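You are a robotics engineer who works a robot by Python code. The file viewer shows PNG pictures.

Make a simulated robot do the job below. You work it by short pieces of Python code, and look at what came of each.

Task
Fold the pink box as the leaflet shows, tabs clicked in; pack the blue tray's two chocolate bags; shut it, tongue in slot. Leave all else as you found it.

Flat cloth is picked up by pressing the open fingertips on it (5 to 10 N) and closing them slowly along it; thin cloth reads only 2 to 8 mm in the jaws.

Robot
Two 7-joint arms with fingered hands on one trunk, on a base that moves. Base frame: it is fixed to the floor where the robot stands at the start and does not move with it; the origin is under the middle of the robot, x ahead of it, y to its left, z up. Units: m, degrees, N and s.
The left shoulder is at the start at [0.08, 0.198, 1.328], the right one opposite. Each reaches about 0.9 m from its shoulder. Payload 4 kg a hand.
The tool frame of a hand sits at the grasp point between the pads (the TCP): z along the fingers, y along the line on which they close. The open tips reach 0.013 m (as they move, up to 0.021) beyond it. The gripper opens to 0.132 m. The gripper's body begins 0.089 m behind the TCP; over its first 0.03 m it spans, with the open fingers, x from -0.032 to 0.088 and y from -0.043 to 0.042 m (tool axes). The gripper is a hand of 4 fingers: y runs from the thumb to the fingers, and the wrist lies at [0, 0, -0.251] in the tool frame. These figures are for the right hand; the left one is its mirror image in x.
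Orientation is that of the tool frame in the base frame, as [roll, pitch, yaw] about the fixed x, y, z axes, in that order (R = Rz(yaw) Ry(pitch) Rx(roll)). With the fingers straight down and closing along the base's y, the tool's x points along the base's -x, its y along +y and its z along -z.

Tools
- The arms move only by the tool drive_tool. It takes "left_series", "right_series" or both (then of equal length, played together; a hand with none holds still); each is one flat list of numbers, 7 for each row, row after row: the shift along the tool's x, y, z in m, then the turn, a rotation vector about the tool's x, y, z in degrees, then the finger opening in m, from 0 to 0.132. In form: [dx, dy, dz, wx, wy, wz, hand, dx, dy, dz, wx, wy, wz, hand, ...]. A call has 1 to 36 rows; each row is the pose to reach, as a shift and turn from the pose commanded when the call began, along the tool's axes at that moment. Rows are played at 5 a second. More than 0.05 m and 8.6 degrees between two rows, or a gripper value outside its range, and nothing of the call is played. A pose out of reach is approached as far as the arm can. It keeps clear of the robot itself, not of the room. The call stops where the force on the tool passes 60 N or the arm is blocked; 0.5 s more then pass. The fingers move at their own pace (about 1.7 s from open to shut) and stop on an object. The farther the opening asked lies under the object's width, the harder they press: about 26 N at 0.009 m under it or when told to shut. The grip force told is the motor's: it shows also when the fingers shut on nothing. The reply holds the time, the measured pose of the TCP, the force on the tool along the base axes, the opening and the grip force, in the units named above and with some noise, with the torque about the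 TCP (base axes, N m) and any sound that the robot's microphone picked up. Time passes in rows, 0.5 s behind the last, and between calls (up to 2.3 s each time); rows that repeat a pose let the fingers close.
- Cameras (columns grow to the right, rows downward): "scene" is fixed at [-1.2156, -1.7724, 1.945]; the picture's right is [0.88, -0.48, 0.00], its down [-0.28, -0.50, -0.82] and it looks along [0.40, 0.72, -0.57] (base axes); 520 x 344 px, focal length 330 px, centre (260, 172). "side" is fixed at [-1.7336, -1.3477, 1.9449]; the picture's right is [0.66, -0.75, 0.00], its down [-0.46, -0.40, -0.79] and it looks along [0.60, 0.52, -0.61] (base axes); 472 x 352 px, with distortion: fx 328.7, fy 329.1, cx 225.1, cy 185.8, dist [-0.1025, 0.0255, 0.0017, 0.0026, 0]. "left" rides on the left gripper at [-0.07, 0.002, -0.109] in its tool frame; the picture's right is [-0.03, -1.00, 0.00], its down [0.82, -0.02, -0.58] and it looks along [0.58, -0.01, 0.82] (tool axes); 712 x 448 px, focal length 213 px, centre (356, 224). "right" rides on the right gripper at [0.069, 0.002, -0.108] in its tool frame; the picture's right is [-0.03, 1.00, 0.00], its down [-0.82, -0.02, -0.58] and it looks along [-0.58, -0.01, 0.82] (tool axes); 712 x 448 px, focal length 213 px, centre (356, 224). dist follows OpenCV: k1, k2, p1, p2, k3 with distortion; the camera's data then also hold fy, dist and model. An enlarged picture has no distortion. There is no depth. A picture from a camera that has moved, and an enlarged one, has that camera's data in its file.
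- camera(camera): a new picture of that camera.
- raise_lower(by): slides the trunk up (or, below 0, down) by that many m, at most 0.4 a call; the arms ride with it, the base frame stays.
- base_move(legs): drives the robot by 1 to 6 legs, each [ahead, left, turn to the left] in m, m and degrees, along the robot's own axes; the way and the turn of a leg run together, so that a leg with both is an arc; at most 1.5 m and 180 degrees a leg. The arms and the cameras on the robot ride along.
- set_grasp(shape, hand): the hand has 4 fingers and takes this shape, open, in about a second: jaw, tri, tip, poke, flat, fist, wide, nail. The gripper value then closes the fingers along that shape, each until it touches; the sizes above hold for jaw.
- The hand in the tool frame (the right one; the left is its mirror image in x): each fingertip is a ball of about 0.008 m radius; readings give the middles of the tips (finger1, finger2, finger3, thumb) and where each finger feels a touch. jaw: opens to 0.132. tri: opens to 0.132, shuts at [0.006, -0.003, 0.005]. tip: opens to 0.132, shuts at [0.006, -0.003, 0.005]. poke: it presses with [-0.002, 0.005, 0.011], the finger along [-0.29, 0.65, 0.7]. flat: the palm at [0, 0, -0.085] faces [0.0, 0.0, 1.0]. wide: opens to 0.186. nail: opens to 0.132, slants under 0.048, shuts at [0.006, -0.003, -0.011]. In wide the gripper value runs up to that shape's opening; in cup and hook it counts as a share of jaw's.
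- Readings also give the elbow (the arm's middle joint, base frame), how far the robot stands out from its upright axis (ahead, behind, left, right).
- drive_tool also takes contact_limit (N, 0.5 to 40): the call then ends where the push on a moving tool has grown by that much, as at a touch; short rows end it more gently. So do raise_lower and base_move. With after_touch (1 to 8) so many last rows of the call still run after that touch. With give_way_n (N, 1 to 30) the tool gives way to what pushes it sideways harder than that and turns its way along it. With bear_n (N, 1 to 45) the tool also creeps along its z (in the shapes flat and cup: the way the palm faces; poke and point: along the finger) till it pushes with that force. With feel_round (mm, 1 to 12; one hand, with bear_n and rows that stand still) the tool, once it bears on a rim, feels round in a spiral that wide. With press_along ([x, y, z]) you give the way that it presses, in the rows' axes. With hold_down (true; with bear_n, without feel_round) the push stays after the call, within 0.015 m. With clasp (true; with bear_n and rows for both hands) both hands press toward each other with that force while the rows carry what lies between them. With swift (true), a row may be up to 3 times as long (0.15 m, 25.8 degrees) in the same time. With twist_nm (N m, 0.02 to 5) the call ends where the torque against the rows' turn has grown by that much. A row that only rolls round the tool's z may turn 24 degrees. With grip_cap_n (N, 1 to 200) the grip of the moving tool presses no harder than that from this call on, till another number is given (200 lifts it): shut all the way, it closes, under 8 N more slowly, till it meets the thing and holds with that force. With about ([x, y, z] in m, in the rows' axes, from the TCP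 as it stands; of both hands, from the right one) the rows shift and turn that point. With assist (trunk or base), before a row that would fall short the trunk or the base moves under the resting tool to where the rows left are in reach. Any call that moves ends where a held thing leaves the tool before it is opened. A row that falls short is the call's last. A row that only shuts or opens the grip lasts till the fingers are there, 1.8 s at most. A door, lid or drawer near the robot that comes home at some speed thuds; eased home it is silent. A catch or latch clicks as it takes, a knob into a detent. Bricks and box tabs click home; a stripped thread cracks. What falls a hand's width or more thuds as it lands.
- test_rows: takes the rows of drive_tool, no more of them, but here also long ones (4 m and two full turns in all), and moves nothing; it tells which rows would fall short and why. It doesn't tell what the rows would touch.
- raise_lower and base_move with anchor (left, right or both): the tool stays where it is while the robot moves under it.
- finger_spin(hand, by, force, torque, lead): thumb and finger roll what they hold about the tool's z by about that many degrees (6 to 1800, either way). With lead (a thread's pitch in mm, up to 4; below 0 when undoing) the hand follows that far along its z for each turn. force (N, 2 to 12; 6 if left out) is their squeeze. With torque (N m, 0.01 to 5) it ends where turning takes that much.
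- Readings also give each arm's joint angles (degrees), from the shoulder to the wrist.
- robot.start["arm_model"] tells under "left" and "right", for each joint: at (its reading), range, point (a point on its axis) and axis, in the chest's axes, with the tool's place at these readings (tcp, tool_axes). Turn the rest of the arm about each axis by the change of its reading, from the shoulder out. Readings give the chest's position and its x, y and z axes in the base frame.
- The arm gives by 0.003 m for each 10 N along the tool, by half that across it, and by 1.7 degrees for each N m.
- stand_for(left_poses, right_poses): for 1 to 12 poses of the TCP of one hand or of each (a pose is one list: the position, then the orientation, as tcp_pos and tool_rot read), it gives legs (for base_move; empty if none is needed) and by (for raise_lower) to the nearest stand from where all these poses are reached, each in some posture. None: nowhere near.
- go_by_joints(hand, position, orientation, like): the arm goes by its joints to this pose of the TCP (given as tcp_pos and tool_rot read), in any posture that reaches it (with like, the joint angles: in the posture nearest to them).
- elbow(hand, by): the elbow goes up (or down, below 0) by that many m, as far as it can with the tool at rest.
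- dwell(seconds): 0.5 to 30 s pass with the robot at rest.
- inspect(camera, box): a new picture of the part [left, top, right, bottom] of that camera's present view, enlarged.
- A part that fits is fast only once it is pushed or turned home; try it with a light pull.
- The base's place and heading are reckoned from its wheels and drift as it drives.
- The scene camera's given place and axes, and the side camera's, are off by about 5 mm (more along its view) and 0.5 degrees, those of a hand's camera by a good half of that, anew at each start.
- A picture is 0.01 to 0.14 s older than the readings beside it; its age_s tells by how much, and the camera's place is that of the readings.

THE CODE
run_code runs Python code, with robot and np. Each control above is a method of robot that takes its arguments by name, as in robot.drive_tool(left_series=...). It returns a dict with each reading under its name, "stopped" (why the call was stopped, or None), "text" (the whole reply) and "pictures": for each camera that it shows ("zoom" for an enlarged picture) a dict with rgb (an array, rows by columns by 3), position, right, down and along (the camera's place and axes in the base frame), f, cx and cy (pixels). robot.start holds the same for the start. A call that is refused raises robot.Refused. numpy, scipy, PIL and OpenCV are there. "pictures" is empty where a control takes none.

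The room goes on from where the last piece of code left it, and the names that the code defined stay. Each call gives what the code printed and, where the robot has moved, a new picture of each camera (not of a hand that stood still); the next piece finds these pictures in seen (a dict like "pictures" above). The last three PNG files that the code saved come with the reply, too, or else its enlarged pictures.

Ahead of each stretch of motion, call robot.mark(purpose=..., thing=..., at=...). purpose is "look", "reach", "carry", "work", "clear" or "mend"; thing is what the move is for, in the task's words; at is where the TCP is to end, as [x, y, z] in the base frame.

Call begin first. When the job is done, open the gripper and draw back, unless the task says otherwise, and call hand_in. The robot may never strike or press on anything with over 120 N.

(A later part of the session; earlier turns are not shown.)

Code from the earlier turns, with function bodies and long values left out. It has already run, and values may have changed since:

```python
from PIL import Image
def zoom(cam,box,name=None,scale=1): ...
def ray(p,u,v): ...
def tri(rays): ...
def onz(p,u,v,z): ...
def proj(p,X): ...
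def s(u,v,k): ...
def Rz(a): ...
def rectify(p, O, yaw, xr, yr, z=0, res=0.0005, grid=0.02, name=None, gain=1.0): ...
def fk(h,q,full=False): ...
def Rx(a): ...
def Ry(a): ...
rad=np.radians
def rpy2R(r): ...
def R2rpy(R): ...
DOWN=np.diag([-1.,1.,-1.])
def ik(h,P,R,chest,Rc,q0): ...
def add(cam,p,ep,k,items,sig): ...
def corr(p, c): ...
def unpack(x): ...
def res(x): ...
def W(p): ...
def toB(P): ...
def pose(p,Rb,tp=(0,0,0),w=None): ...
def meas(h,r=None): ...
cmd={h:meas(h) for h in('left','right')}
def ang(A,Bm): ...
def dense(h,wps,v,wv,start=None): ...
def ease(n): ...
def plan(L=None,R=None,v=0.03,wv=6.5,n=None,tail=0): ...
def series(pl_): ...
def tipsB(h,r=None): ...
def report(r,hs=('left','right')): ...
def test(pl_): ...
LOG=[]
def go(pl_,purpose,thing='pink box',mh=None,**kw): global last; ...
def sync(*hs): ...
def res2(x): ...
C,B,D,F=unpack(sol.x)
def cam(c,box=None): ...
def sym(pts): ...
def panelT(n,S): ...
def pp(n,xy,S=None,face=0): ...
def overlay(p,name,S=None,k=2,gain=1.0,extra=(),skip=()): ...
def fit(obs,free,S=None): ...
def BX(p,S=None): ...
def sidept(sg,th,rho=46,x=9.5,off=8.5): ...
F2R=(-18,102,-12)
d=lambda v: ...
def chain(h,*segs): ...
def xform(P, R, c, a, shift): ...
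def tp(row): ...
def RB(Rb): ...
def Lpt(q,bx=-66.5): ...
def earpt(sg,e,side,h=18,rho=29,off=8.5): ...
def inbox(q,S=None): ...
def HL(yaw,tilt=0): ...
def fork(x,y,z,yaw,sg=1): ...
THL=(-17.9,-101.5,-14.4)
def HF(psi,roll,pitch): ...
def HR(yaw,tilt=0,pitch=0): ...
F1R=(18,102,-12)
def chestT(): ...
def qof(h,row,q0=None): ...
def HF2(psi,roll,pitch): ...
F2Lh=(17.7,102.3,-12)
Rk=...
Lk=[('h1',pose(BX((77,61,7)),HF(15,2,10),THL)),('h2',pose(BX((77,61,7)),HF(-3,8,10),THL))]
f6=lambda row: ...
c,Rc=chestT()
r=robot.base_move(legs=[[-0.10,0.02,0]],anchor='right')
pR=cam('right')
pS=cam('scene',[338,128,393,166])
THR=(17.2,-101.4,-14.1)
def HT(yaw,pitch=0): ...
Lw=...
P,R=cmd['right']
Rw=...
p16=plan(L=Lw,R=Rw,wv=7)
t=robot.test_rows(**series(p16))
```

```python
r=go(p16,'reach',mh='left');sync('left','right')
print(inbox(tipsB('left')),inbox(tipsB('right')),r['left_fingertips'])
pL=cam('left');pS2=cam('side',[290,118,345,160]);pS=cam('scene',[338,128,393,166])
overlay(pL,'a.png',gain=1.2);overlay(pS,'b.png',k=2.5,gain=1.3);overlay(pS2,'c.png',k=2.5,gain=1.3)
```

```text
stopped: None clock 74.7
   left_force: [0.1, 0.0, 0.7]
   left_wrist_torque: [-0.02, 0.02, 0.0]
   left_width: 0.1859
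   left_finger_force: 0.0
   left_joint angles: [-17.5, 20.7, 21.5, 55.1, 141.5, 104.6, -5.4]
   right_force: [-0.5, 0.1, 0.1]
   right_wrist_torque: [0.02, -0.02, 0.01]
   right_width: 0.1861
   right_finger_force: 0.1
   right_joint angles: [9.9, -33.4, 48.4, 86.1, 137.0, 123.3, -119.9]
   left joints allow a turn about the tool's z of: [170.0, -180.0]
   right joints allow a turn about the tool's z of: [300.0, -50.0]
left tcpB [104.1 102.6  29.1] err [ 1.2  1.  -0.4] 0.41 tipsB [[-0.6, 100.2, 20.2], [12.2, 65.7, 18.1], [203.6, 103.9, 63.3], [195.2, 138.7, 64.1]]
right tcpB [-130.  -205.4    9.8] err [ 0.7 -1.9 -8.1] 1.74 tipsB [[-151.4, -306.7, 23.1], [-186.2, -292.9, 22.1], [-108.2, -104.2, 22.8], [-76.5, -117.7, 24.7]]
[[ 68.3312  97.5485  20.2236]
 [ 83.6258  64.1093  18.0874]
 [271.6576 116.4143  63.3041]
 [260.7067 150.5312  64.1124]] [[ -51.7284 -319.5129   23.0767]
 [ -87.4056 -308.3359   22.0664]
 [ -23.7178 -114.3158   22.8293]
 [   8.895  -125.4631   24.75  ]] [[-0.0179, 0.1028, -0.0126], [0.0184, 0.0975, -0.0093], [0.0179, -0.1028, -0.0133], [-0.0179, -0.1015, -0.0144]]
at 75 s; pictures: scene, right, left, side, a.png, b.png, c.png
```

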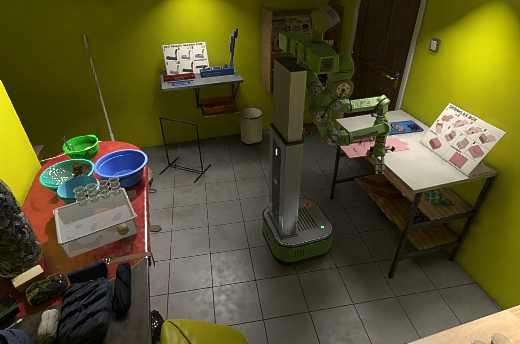

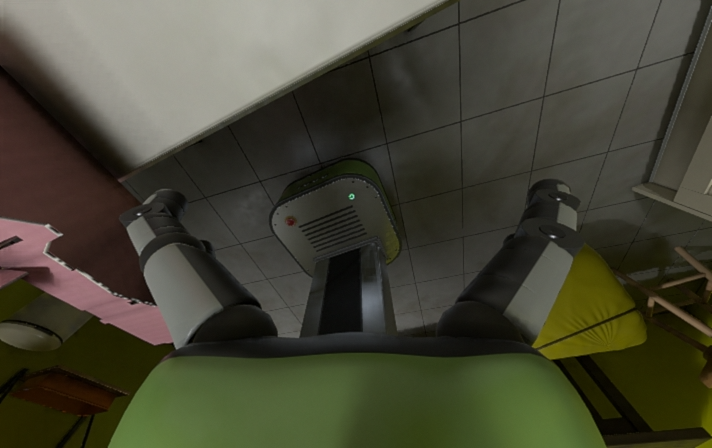

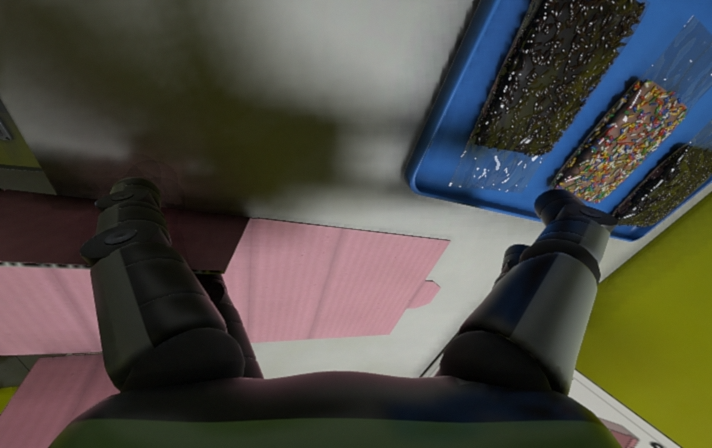

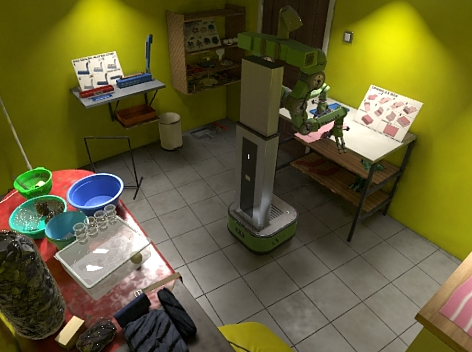

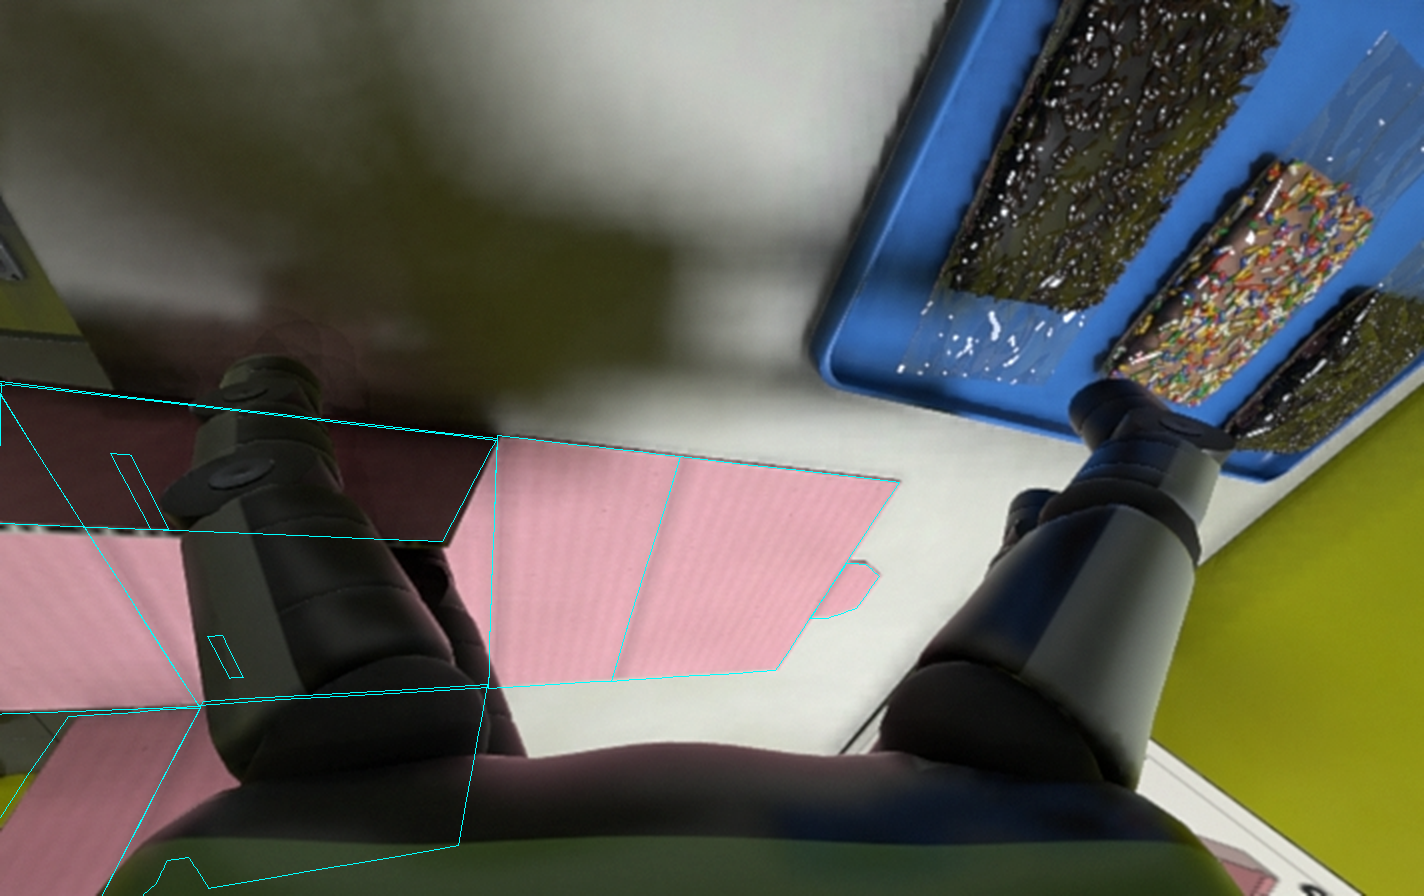

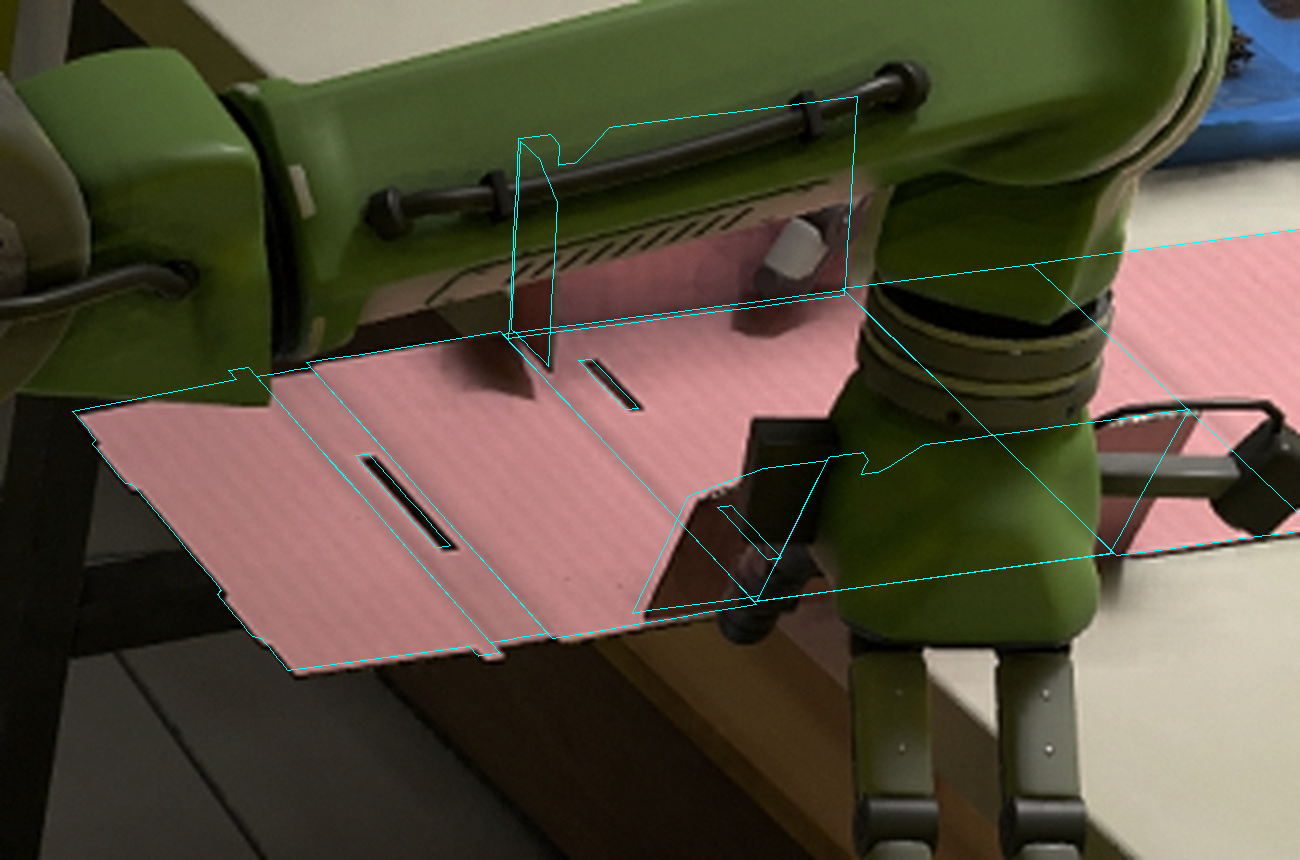

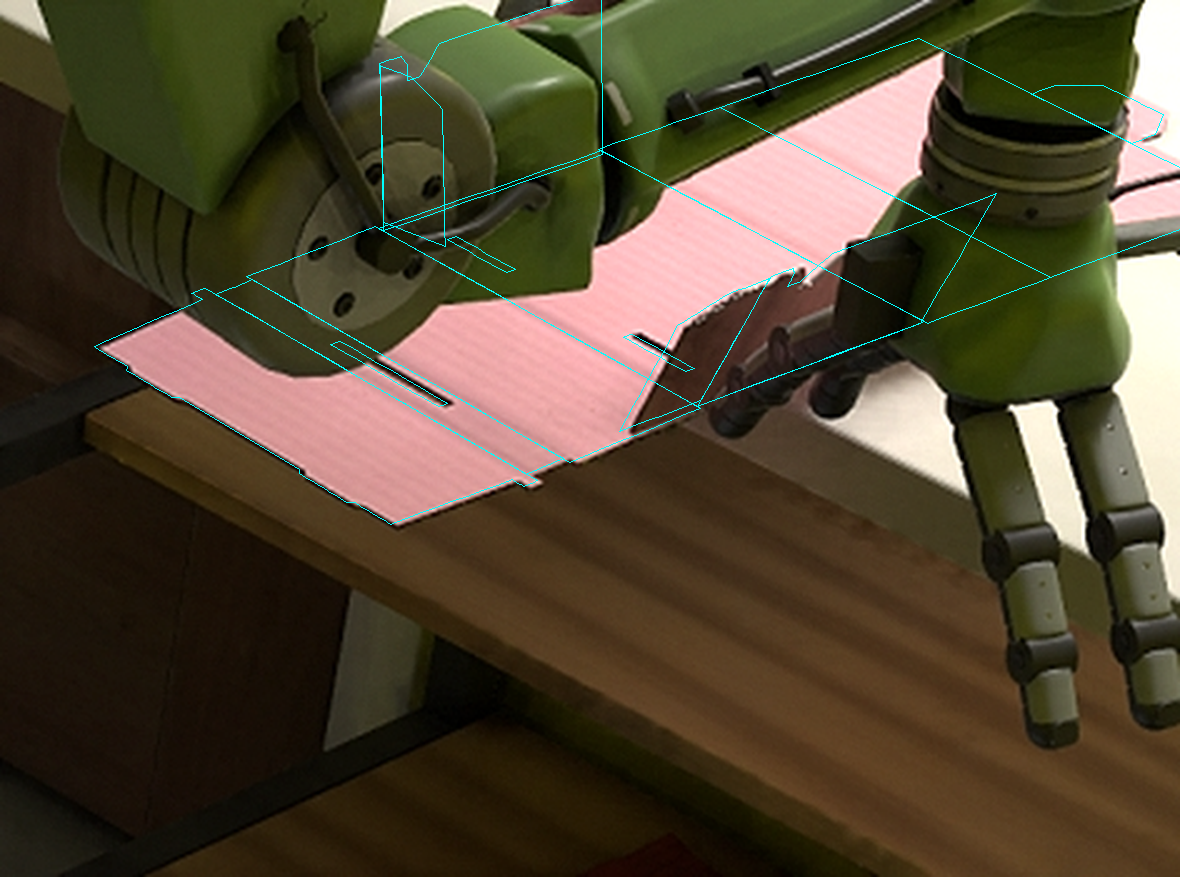

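```python
FIXOFF=np.array([-2.,0,0])
def cam(c,box=None):
    p=(robot.inspect(camera=c,box=box)['pictures']['zoom'] if box else robot.camera(camera=c)['pictures'][c]);p=corr(p,C[c])
    if c in('scene','side'): p['position']=p['position']+d(FIXOFF)
    return p
p17=plan(L=[pose(BX((76,62.5,8)),HF2(15,3,12),F2Lh)+(0.008,),pose(BX((76,62.5,-6)),HF2(15,3,12),F2Lh)+(0.005,)],n=6,tail=2)
r=go(p17,'reach',contact_limit=18)
print(inbox(tipsB('left')),r['left_fingertips'])
pL=cam('left');pR=cam('right');pS=cam('scene',[338,128,393,166])
overlay(pL,'a.png',gain=1.2);overlay(pS,'b.png',k=2.5,gain=1.3);overlay(pR,'c.png',gain=1.6)
```

```text
stopped: None clock 76.9
   left_force: [1.1, 0.6, 10.6]
   left_mean force: [2.13, -0.24, 9.65]
   left_wrist_torque: [0.23, 1.05, 0.05]
   left_width: 0.1858
   left_finger_force: 0.0
   left_touch: [[-0.0181, 0.1029, -0.0077], -, -, -]
   left_joint angles: [-18.8, 24.6, 18.1, 50.1, 140.4, 102.1, -3.4]
   right_force: [0.2, -0.7, 0.2]
   right_mean force: [-0.04, 0.07, 0.03]
   right_wrist_torque: [0.02, -0.03, -0.05]
   right_width: 0.1861
   right_finger_force: 0.0
   right_joint angles: [9.9, -33.3, 48.2, 86.0, 137.1, 123.1, -119.9]
   left joints allow a turn about the tool's z of: [170.0, -170.0]
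left tcpB [102.3  98.8  11.1] err [ 0.2 -1.9  6.6] 1.11 tipsB [[-1.3, 98.6, 5.4], [-5.1, 60.0, 9.2], [202.6, 97.4, 42.6], [194.6, 132.3, 45.3]]
right tcpB [-131.9 -206.     8.5] err [-1.9 -0.6 -1.3] 0.0 tipsB [[-153.4, -307.3, 21.8], [-188.1, -293.5, 20.8], [-110.1, -104.8, 21.5], [-78.4, -118.3, 23.4]]
[[ 67.7195  95.8863   5.4125]
 [ 66.8088  57.11     9.1678]
 [271.1792 109.954   42.5757]
 [260.6249 144.0931  45.3448]] [[-0.0184, 0.1013, -0.0127], [0.0186, 0.1108, -0.0204], [0.0179, -0.1028, -0.0133], [-0.0179, -0.1015, -0.0144]]
at 77 s; pictures: scene, left, side, a.png, b.png, c.png
```

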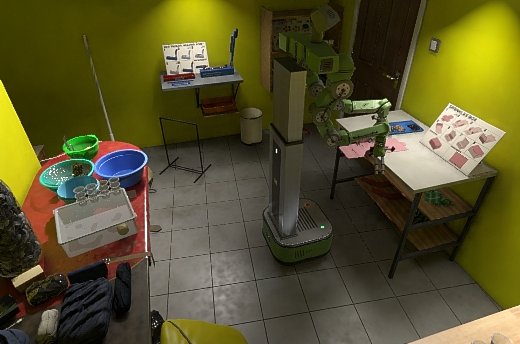

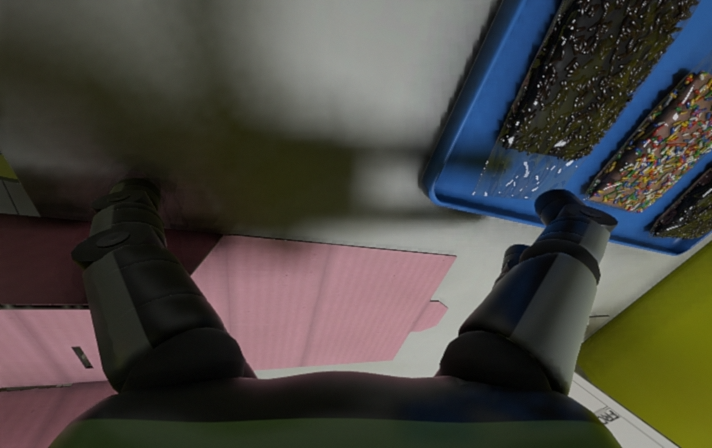

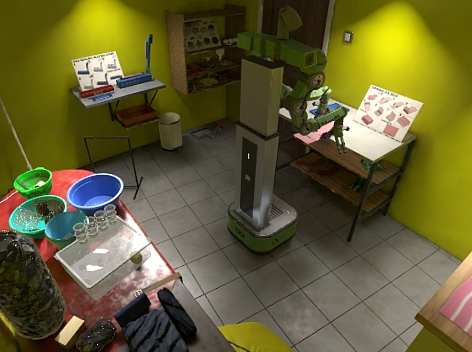

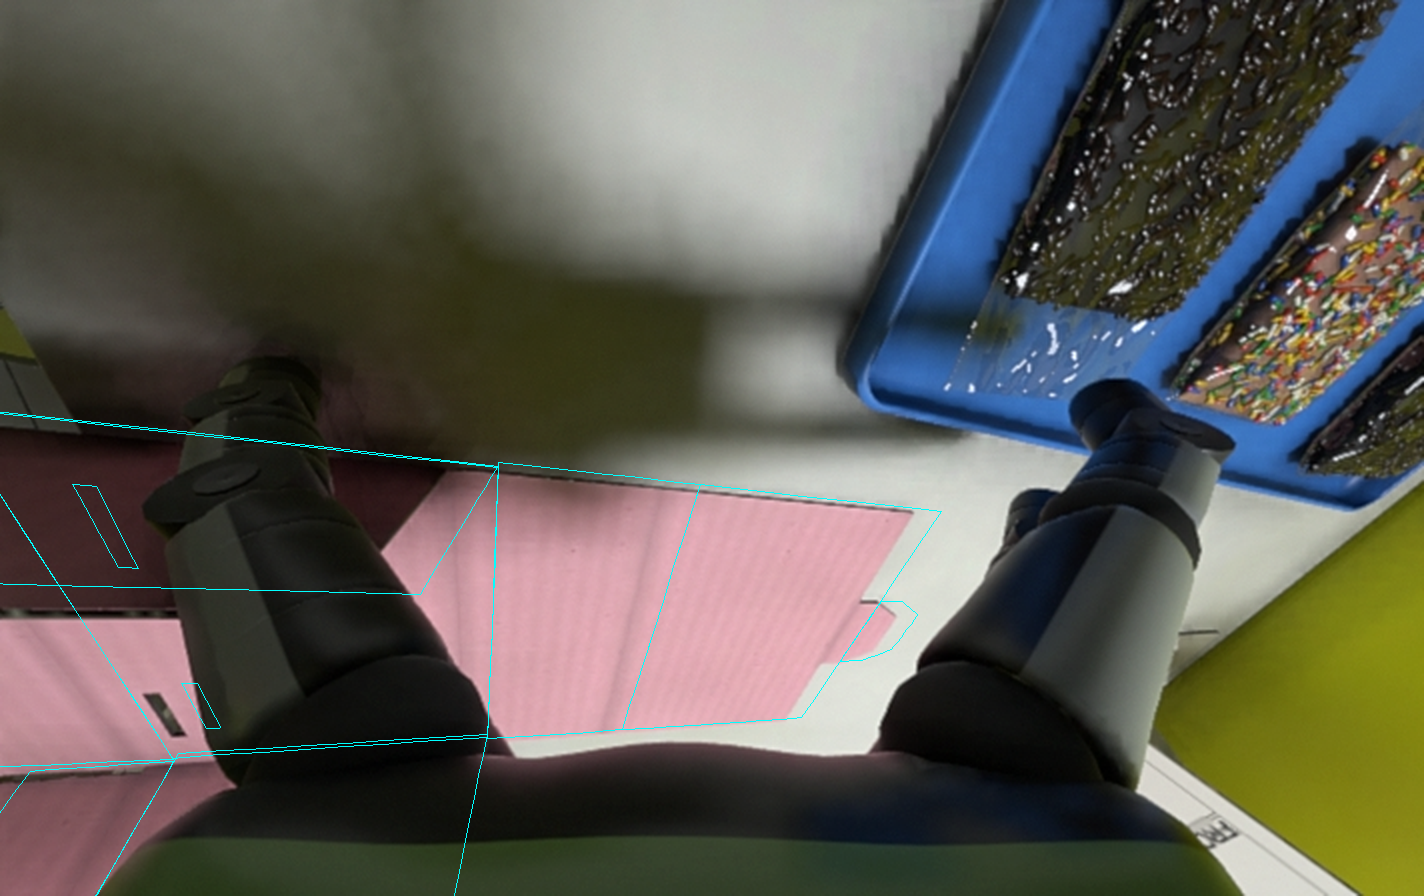

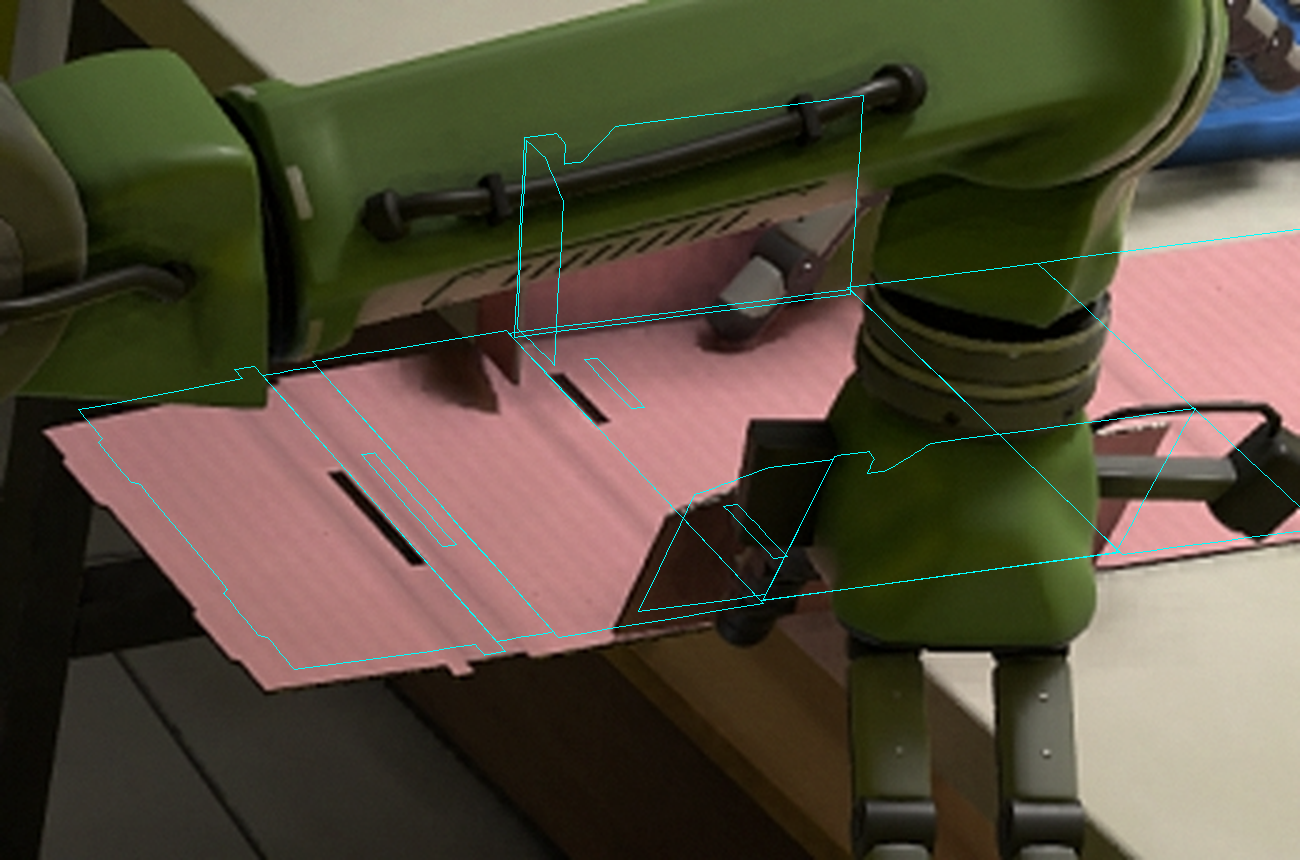

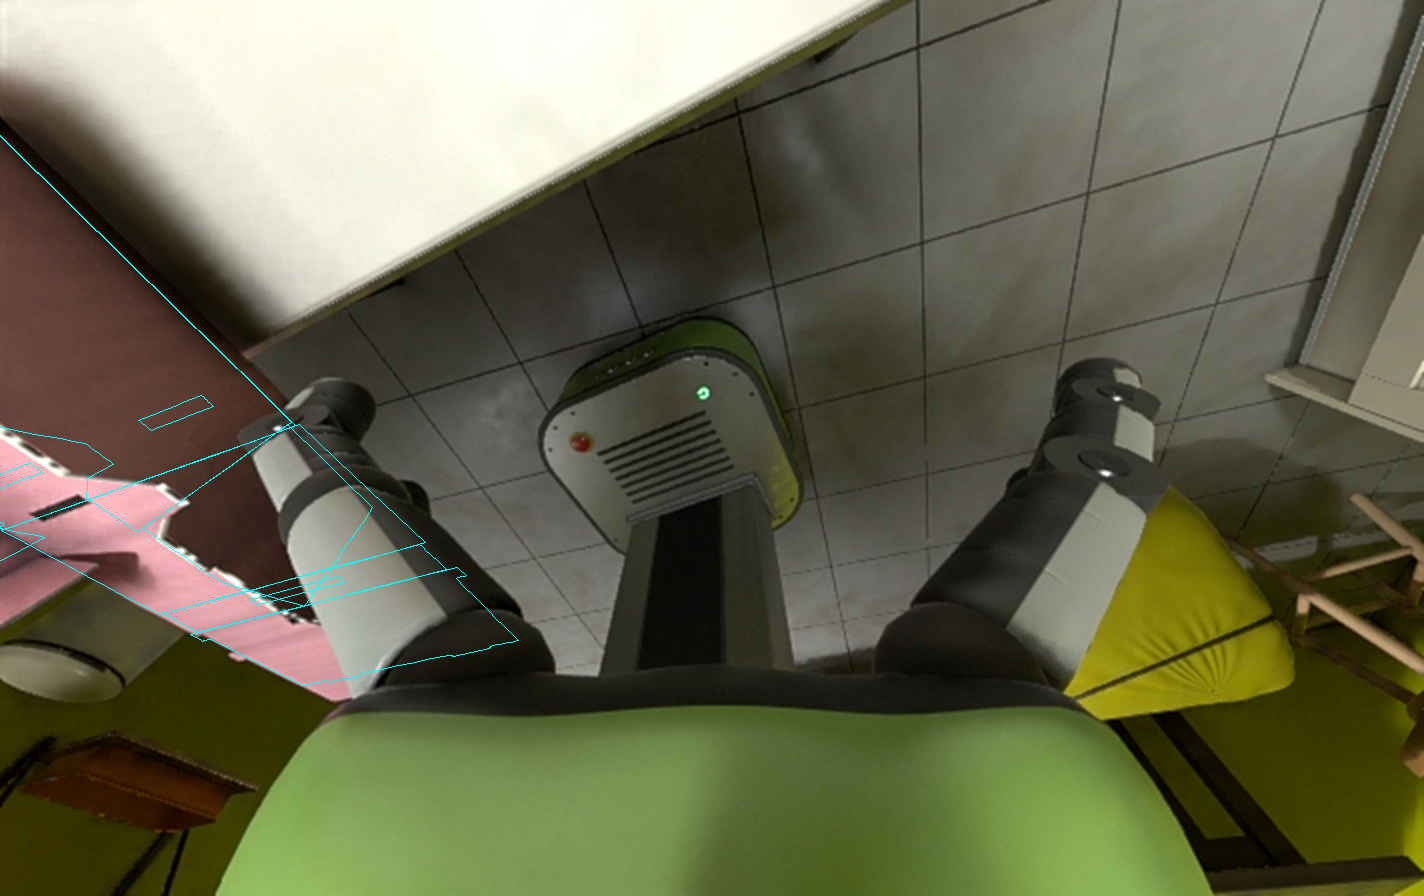

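```python
ST=fit([(pL,2,'lid',(284,80),912,512),(pL,2,'back',(113.5,80),446,471),(pL,2,'base',(19,-28.7),163,694),(pL,2,'base',(14.7,-58.5),170,737),(pL,2,'tongue',(311.5,14.3),896,615),(pS,2.5,'inner',(-141,74.2),44,427),(pS,2.5,'inner',(-141,-74.2),266,689),(pS,2.5,'base',(14.7,58.5),551,375),(pS,2.5,'sideR',(112.5,-140.8),1170,424),(pR,2,'sideR',(12,-140.8),160,537)],['x','y','yaw','sideR'])
p18=plan(L=[pose(BX((80,63,22)),HF2(15,3,12),F2Lh)],n=3)
r=go(p18,'mend')
print(r['left_fingertips'])
r=robot.set_grasp(shape='wide',hand='left');last=r;report(r,('left',));print(r['left_fingertips'])
pL=cam('left');pS=cam('scene',[338,128,393,166])
overlay(pL,'a.png',gain=1.2);overlay(pS,'b.png',k=2.5,gain=1.3)
```

```text
{'x': -89.4, 'y': 2.8, 'yaw': -3.5, 'sideR': 72.6} res px [ 0.7  0.8  1.1 -0.6 -3.5  0.1 -0.3  1.1 -0.5  1.2  0.7  0.8  0.5  0.2
  0.3  0.  -1.8 -1.5 -0.2 -3.2]
stopped: None clock 77.9
   left_force: [-0.3, 0.5, 0.0]
   left_wrist_torque: [0.03, -0.02, 0.01]
   left_width: 0.1854
   left_finger_force: 0.0
   left_joint angles: [-19.7, 18.8, 23.2, 56.2, 136.9, 107.8, -5.4]
   right_force: [-0.8, -0.3, 0.4]
   right_wrist_torque: [0.0, -0.01, 0.04]
   right_width: 0.1861
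   right_finger_force: 0.0
   right_joint angles: [9.9, -33.4, 48.3, 86.1, 137.1, 123.2, -119.9]
   left joints allow a turn about the tool's z of: [170.0, -180.0]
left tcpB [90.5 99.  33.4] err [-1.   1.   0.9] 0.61 tipsB [[-11.2, 98.1, 25.1], [-2.1, 64.0, 20.2], [190.1, 98.2, 67.2], [181.8, 133.0, 69.8]]
right tcpB [-131.8 -205.8    8.7] err [-1.9 -0.4 -1.1] 0.0 tipsB [[-153.3, -307.1, 22.0], [-188.0, -293.3, 21.0], [-110.1, -104.6, 21.7], [-78.4, -118.1, 23.6]]
[[-0.0179, 0.0997, -0.0121], [0.0175, 0.0979, -0.0086], [0.0179, -0.1028, -0.0133], [-0.0179, -0.1015, -0.0144]]
stopped: None clock 78.8
   left_force: [0.0, 0.2, 0.4]
   left_wrist_torque: [-0.01, -0.03, 0.0]
   left_width: 0.1854
   left_finger_force: 0.0
   left_joint angles: [-19.7, 18.8, 23.1, 56.2, 136.9, 107.8, -5.4]
left tcpB [89.4 97.6 32.5] err [-2.  -0.4  0. ] 0.61 tipsB [[-12.2, 96.7, 24.2], [-3.1, 62.6, 19.3], [189.1, 96.8, 66.3], [180.8, 131.6, 68.9]]
[[-0.0179, 0.0997, -0.0121], [0.0175, 0.0979, -0.0086], [0.0179, -0.1028, -0.0133], [-0.0179, -0.1015, -0.0144]]
at 79 s; pictures: scene, left, side, a.png, b.png
```

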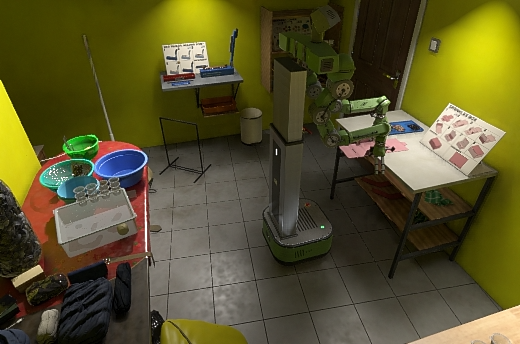

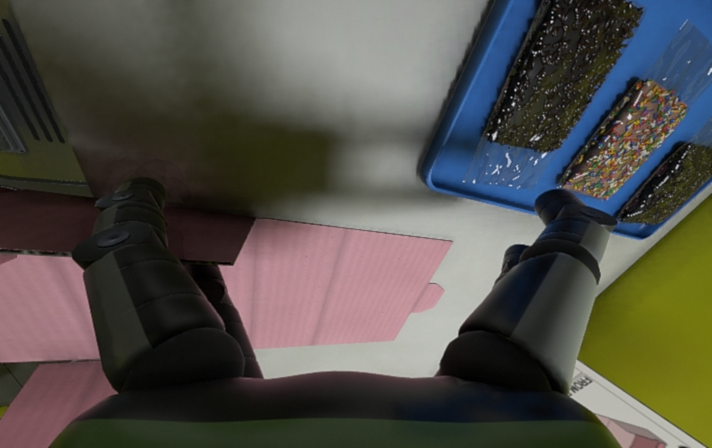

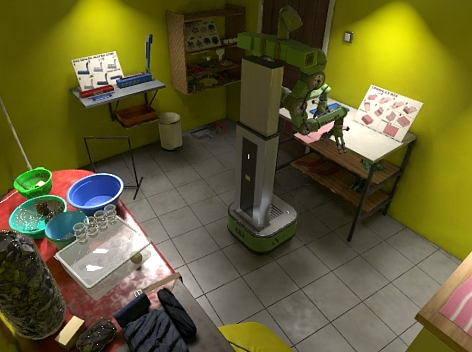

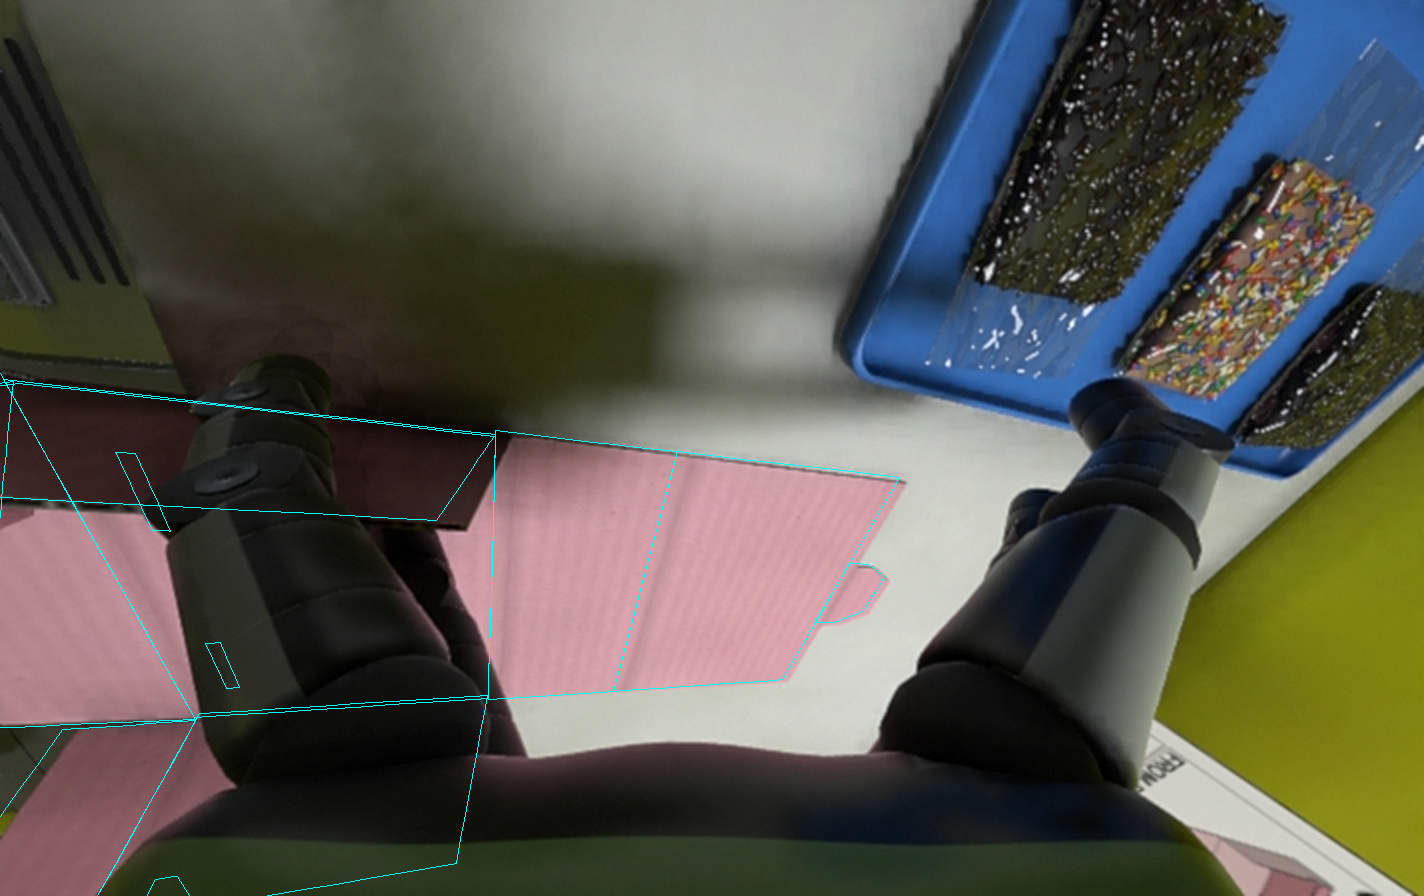

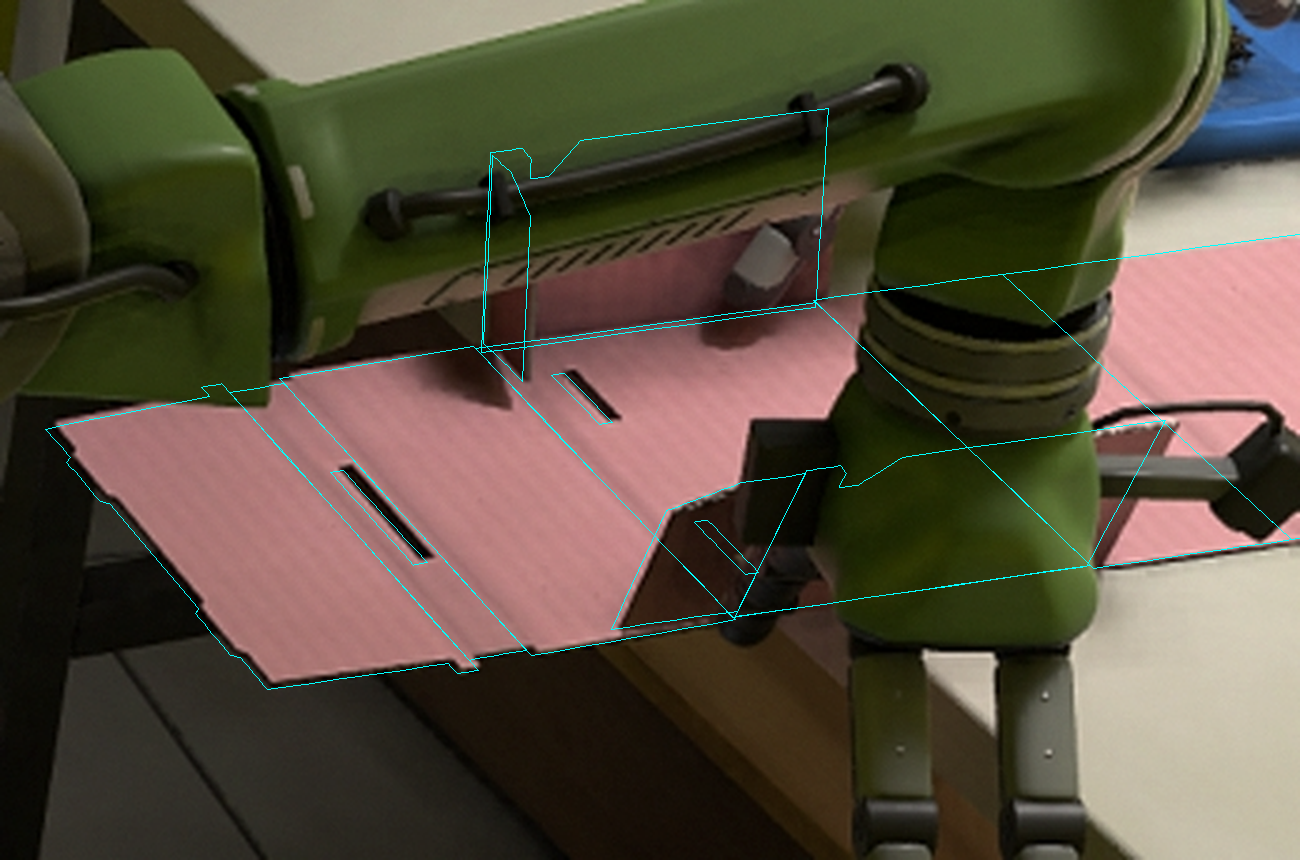

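```python
P,R=cmd['left']
r=go({'left':[(P,R,0.172)]*2},'mend')
print(r['left_fingertips'])
pL=cam('left');Image.fromarray(np.clip(pL['rgb']*1.5,0,255).astype('u1')).resize((1424,896),Image.LANCZOS).save('a.png')
for rr in LOG: print(rr['clock'],np.round(np.array(rr['left_fingertips'])[:2,1:]*1000,1).tolist(),np.round(np.array(rr['right_fingertips'])[:2,1:]*1000,1).tolist())
```

```text
stopped: None clock 79.7
   left_force: [0.2, -0.5, -0.3]
   left_mean force: [-0.13, 0.02, -0.12]
   left_wrist_torque: [0.01, -0.01, 0.02]
   left_width: 0.1724
   left_finger_force: 0.1
   left_joint angles: [-19.7, 18.9, 23.1, 56.2, 136.9, 107.8, -5.3]
   right_force: [-0.2, 0.2, -0.2]
   right_mean force: [-0.16, 0.05, -0.1]
   right_wrist_torque: [0.04, -0.03, -0.01]
   right_width: 0.1861
   right_finger_force: 0.1
   right_joint angles: [9.9, -33.3, 48.3, 86.1, 137.1, 123.2, -119.9]
   left joints allow a turn about the tool's z of: [170.0, -180.0]
left tcpB [89.3 97.6 32.5] err [-2.1 -0.4  0. ] 0.61 tipsB [[-5.1, 98.1, 20.8], [-0.2, 62.9, 19.3], [180.2, 95.4, 58.3], [174.6, 130.8, 61.8]]
right tcpB [-131.7 -205.4    9.1] err [-1.7  0.  -0.7] 0.0 tipsB [[-153.2, -306.7, 22.4], [-187.9, -292.9, 21.4], [-109.9, -104.1, 22.1], [-78.3, -117.7, 24.0]]
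[[-0.0178, 0.0932, -0.0072], [0.0177, 0.095, -0.0079], [0.018, -0.0925, -0.0074], [-0.0179, -0.094, -0.0088]]
10.6 [[102.0, -12.4], [102.1, -13.7]] [[100.6, -11.7], [102.1, -12.3]]
12.3 [[101.0, -10.9], [101.7, -11.8]] [[100.6, -11.7], [102.1, -12.3]]
15.2 [[102.3, -13.2], [101.7, -11.8]] [[100.6, -11.7], [102.1, -12.3]]
22.9 [[102.0, -13.0], [102.2, -11.9]] [[100.6, -11.7], [102.7, -12.5]]
24.1 [[102.8, -14.3], [102.0, -12.9]] [[100.6, -11.7], [102.7, -12.5]]
27.2 [[102.2, -12.9], [102.0, -12.9]] [[100.6, -11.7], [103.2, -12.3]]
28.5 [[103.9, -13.8], [103.9, -13.7]] [[100.6, -11.7], [101.9, -11.8]]
32.7 [[102.2, -13.1], [102.3, -12.2]] [[102.6, -12.5], [100.7, -11.8]]
38.1 [[102.2, -13.1], [102.9, -13.5]] [[102.6, -12.5], [100.7, -11.8]]
39.8 [[102.2, -13.1], [102.9, -13.5]] [[103.9, -13.4], [102.5, -14.0]]
43.5 [[102.2, -13.1], [103.9, -13.8]] [[102.9, -14.3], [103.1, -12.9]]
45.4 [[102.2, -13.1], [101.1, -10.9]] [[102.1, -13.4], [103.1, -12.9]]
51.0 [[100.8, -12.4], [97.2, -9.0]] [[102.7, -13.8], [102.4, -14.0]]
57.6 [[100.8, -12.4], [112.9, -22.6]] [[103.2, -13.1], [102.4, -14.0]]
59.3 [[100.8, -12.4], [105.2, -15.0]] [[101.9, -12.9], [103.0, -13.2]]
61.6 [[100.8, -12.4], [99.3, -8.7]] [[102.8, -13.2], [103.0, -13.2]]
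65.9 [[102.8, -12.6], [99.3, -8.7]] [[102.8, -13.2], [103.0, -13.2]]
74.7 [[102.8, -12.6], [97.5, -9.3]] [[101.9, -13.1], [102.1, -13.2]]
76.9 [[101.3, -12.7], [110.8, -20.4]] [[101.9, -13.1], [102.1, -13.2]]
77.9 [[99.7, -12.1], [97.9, -8.6]] [[101.9, -13.1], [102.1, -13.2]]
79.7 [[93.2, -7.2], [95.0, -7.9]] [[101.9, -13.1], [102.1, -13.2]]
at 80 s; pictures: scene, left, side, a.png
```

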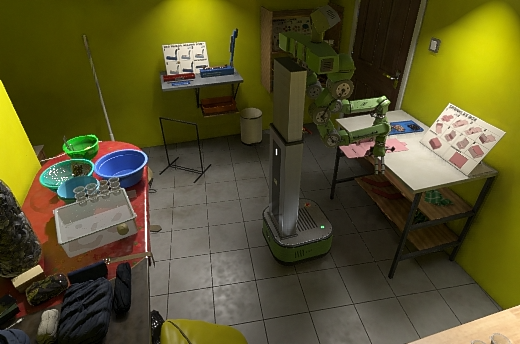

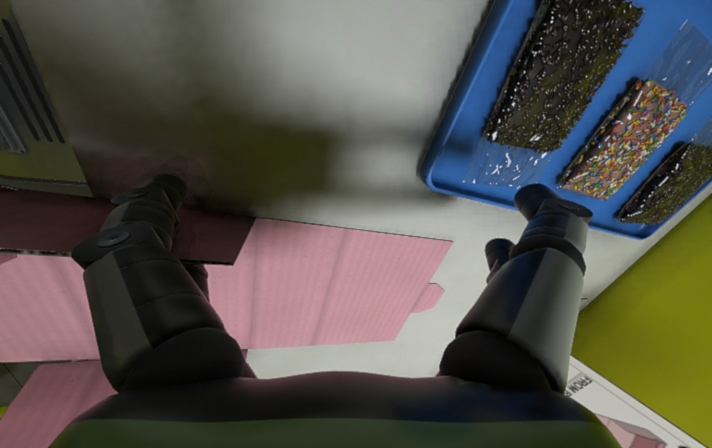

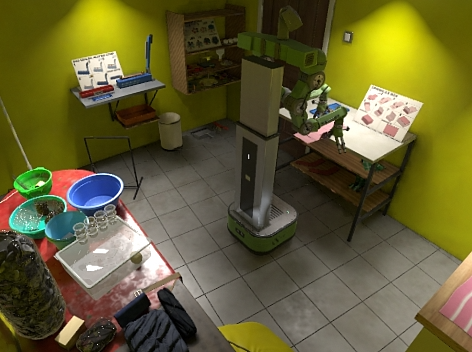

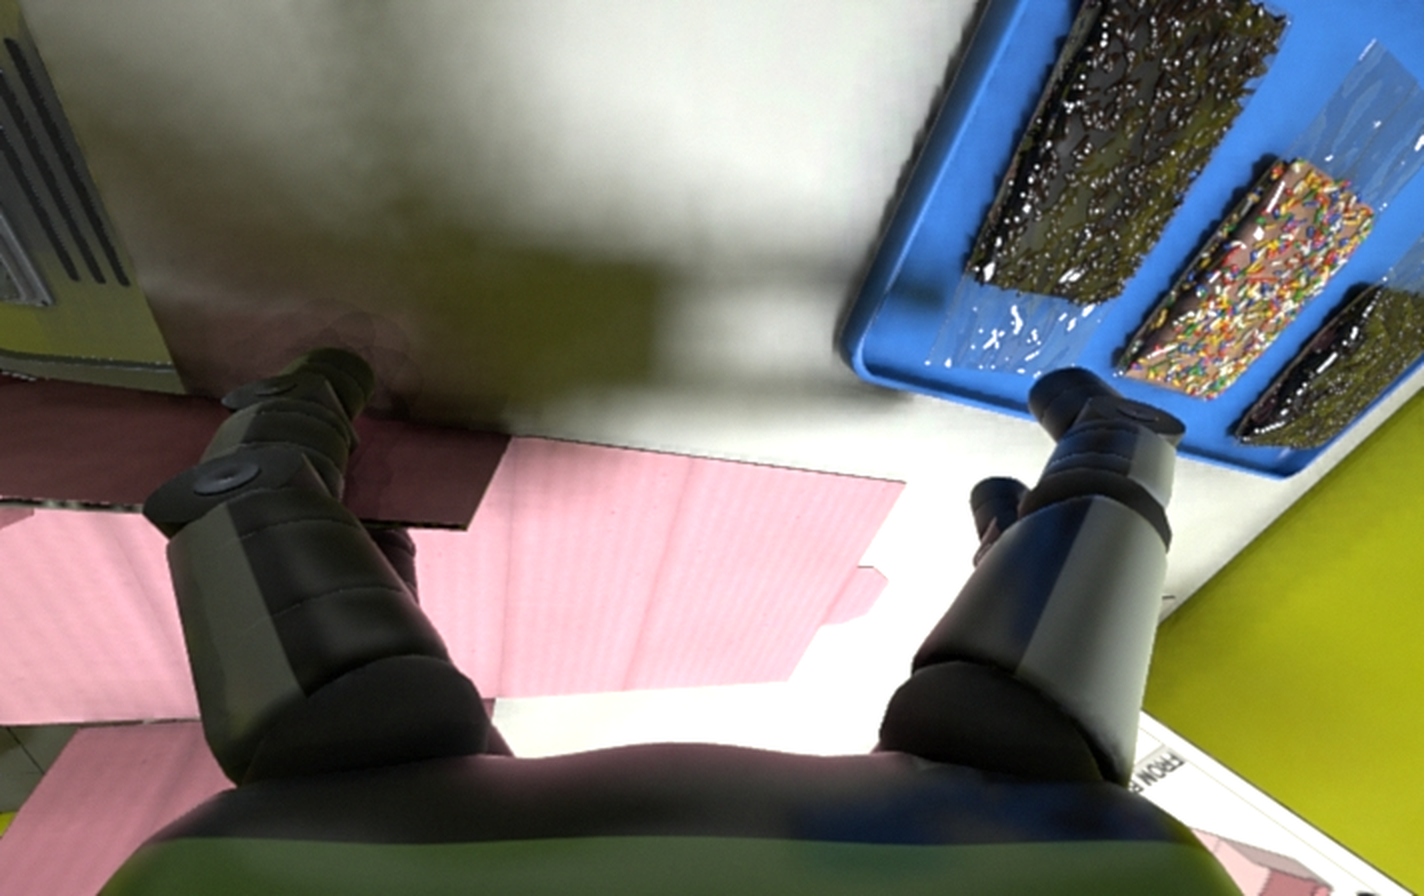

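```python
pS=cam('scene',[338,128,393,166])
ST=fit([(pL,2,'lid',(284,80),906,482),(pL,2,'back',(113.5,80),513,436),(pL,2,'tongue',(311.5,14.3),888,580),(pL,2,'lid',(284,-80),788,681),(pL,2,'sideL',(112.5,140.8),467,529),(pS,2.5,'inner',(-141,74.2),57,425),(pS,2.5,'inner',(-141,-74.2),276,682),(pS,2.5,'base',(14.7,58.5),565,371),(pS,2.5,'sideR',(112.5,-140.8),1180,423)],['x','y','yaw','sideR','sideL'])
print(inbox(tipsB('left')))
sync('left')
F2Lh=(17.7,94.5,-7.8)
p19=plan(L=[pose(BX((80,64,8)),HF2(15,4.5,10),F2Lh)+(0.007,),pose(BX((80,64,-4)),HF2(15,4.5,10),F2Lh)+(0.005,)],n=5,tail=2)
r=go(p19,'mend')
print(inbox(tipsB('left')),r['left_fingertips'])
pL=cam('left');pS=cam('scene',[338,128,393,166])
overlay(pL,'a.png',gain=1.2);overlay(pS,'b.png',k=2.5,gain=1.3)
```

```text
{'x': -85.0, 'y': 3.2, 'yaw': -4.1, 'sideR': 71.3, 'sideL': 77.3} res px [ 0.5  0.3  0.5 -0.8  0.5  0.4 -0.5  0.2 -0.7 -0.   0.7 -0.7 -0.2  0.8
  0.4  0.5 -0.3  0.2]
[[ 72.8898 100.4571  20.7509]
 [ 80.2558  65.7081  19.2582]
 [257.9322 111.1095  58.3276]
 [249.7768 145.9558  61.8271]]
stopped: None clock 81.4
   left_force: [0.2, 1.5, 13.1]
   left_mean force: [0.98, 1.89, 13.16]
   left_wrist_torque: [-0.19, 1.3, -0.15]
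   left_width: 0.1728
   left_finger_force: 0.1
   left_touch: [-, [0.0213, 0.0996, -0.0044], -, -]
   left_joint angles: [-19.5, 25.4, 18.7, 48.7, 138.7, 106.3, -4.8]
   right_force: [0.1, -0.8, 0.4]
   right_mean force: [0.09, 0.04, 0.4]
   right_wrist_torque: [-0.02, 0.01, 0.0]
   right_width: 0.1861
   right_finger_force: 0.0
   right_joint angles: [9.9, -33.2, 48.2, 86.0, 137.1, 123.1, -119.8]
   left joints allow a turn about the tool's z of: [170.0, -170.0]
left tcpB [91.1 95.4 13.2] err [ 2.2 -0.3  7.1] 1.92 tipsB [[-5.0, 95.8, 9.1], [0.0, 61.4, 7.3], [186.0, 92.6, 32.5], [178.4, 128.1, 36.4]]
right tcpB [-132.2 -205.3    9.2] err [-2.2  0.1 -0.6] 0.1 tipsB [[-153.6, -306.6, 22.5], [-188.4, -292.7, 21.4], [-110.4, -104.0, 22.2], [-78.7, -117.6, 24.2]]
[[ 73.1127  98.1635   9.0614]
 [ 80.6169  64.1935   7.2708]
 [263.9223 108.6855  32.5217]
 [253.798  143.5682  36.4294]] [[-0.0176, 0.0943, -0.0079], [0.0172, 0.0955, -0.0089], [0.0186, -0.0948, -0.0075], [-0.0179, -0.094, -0.0088]]
at 81 s; pictures: scene, left, side, a.png, b.png
```

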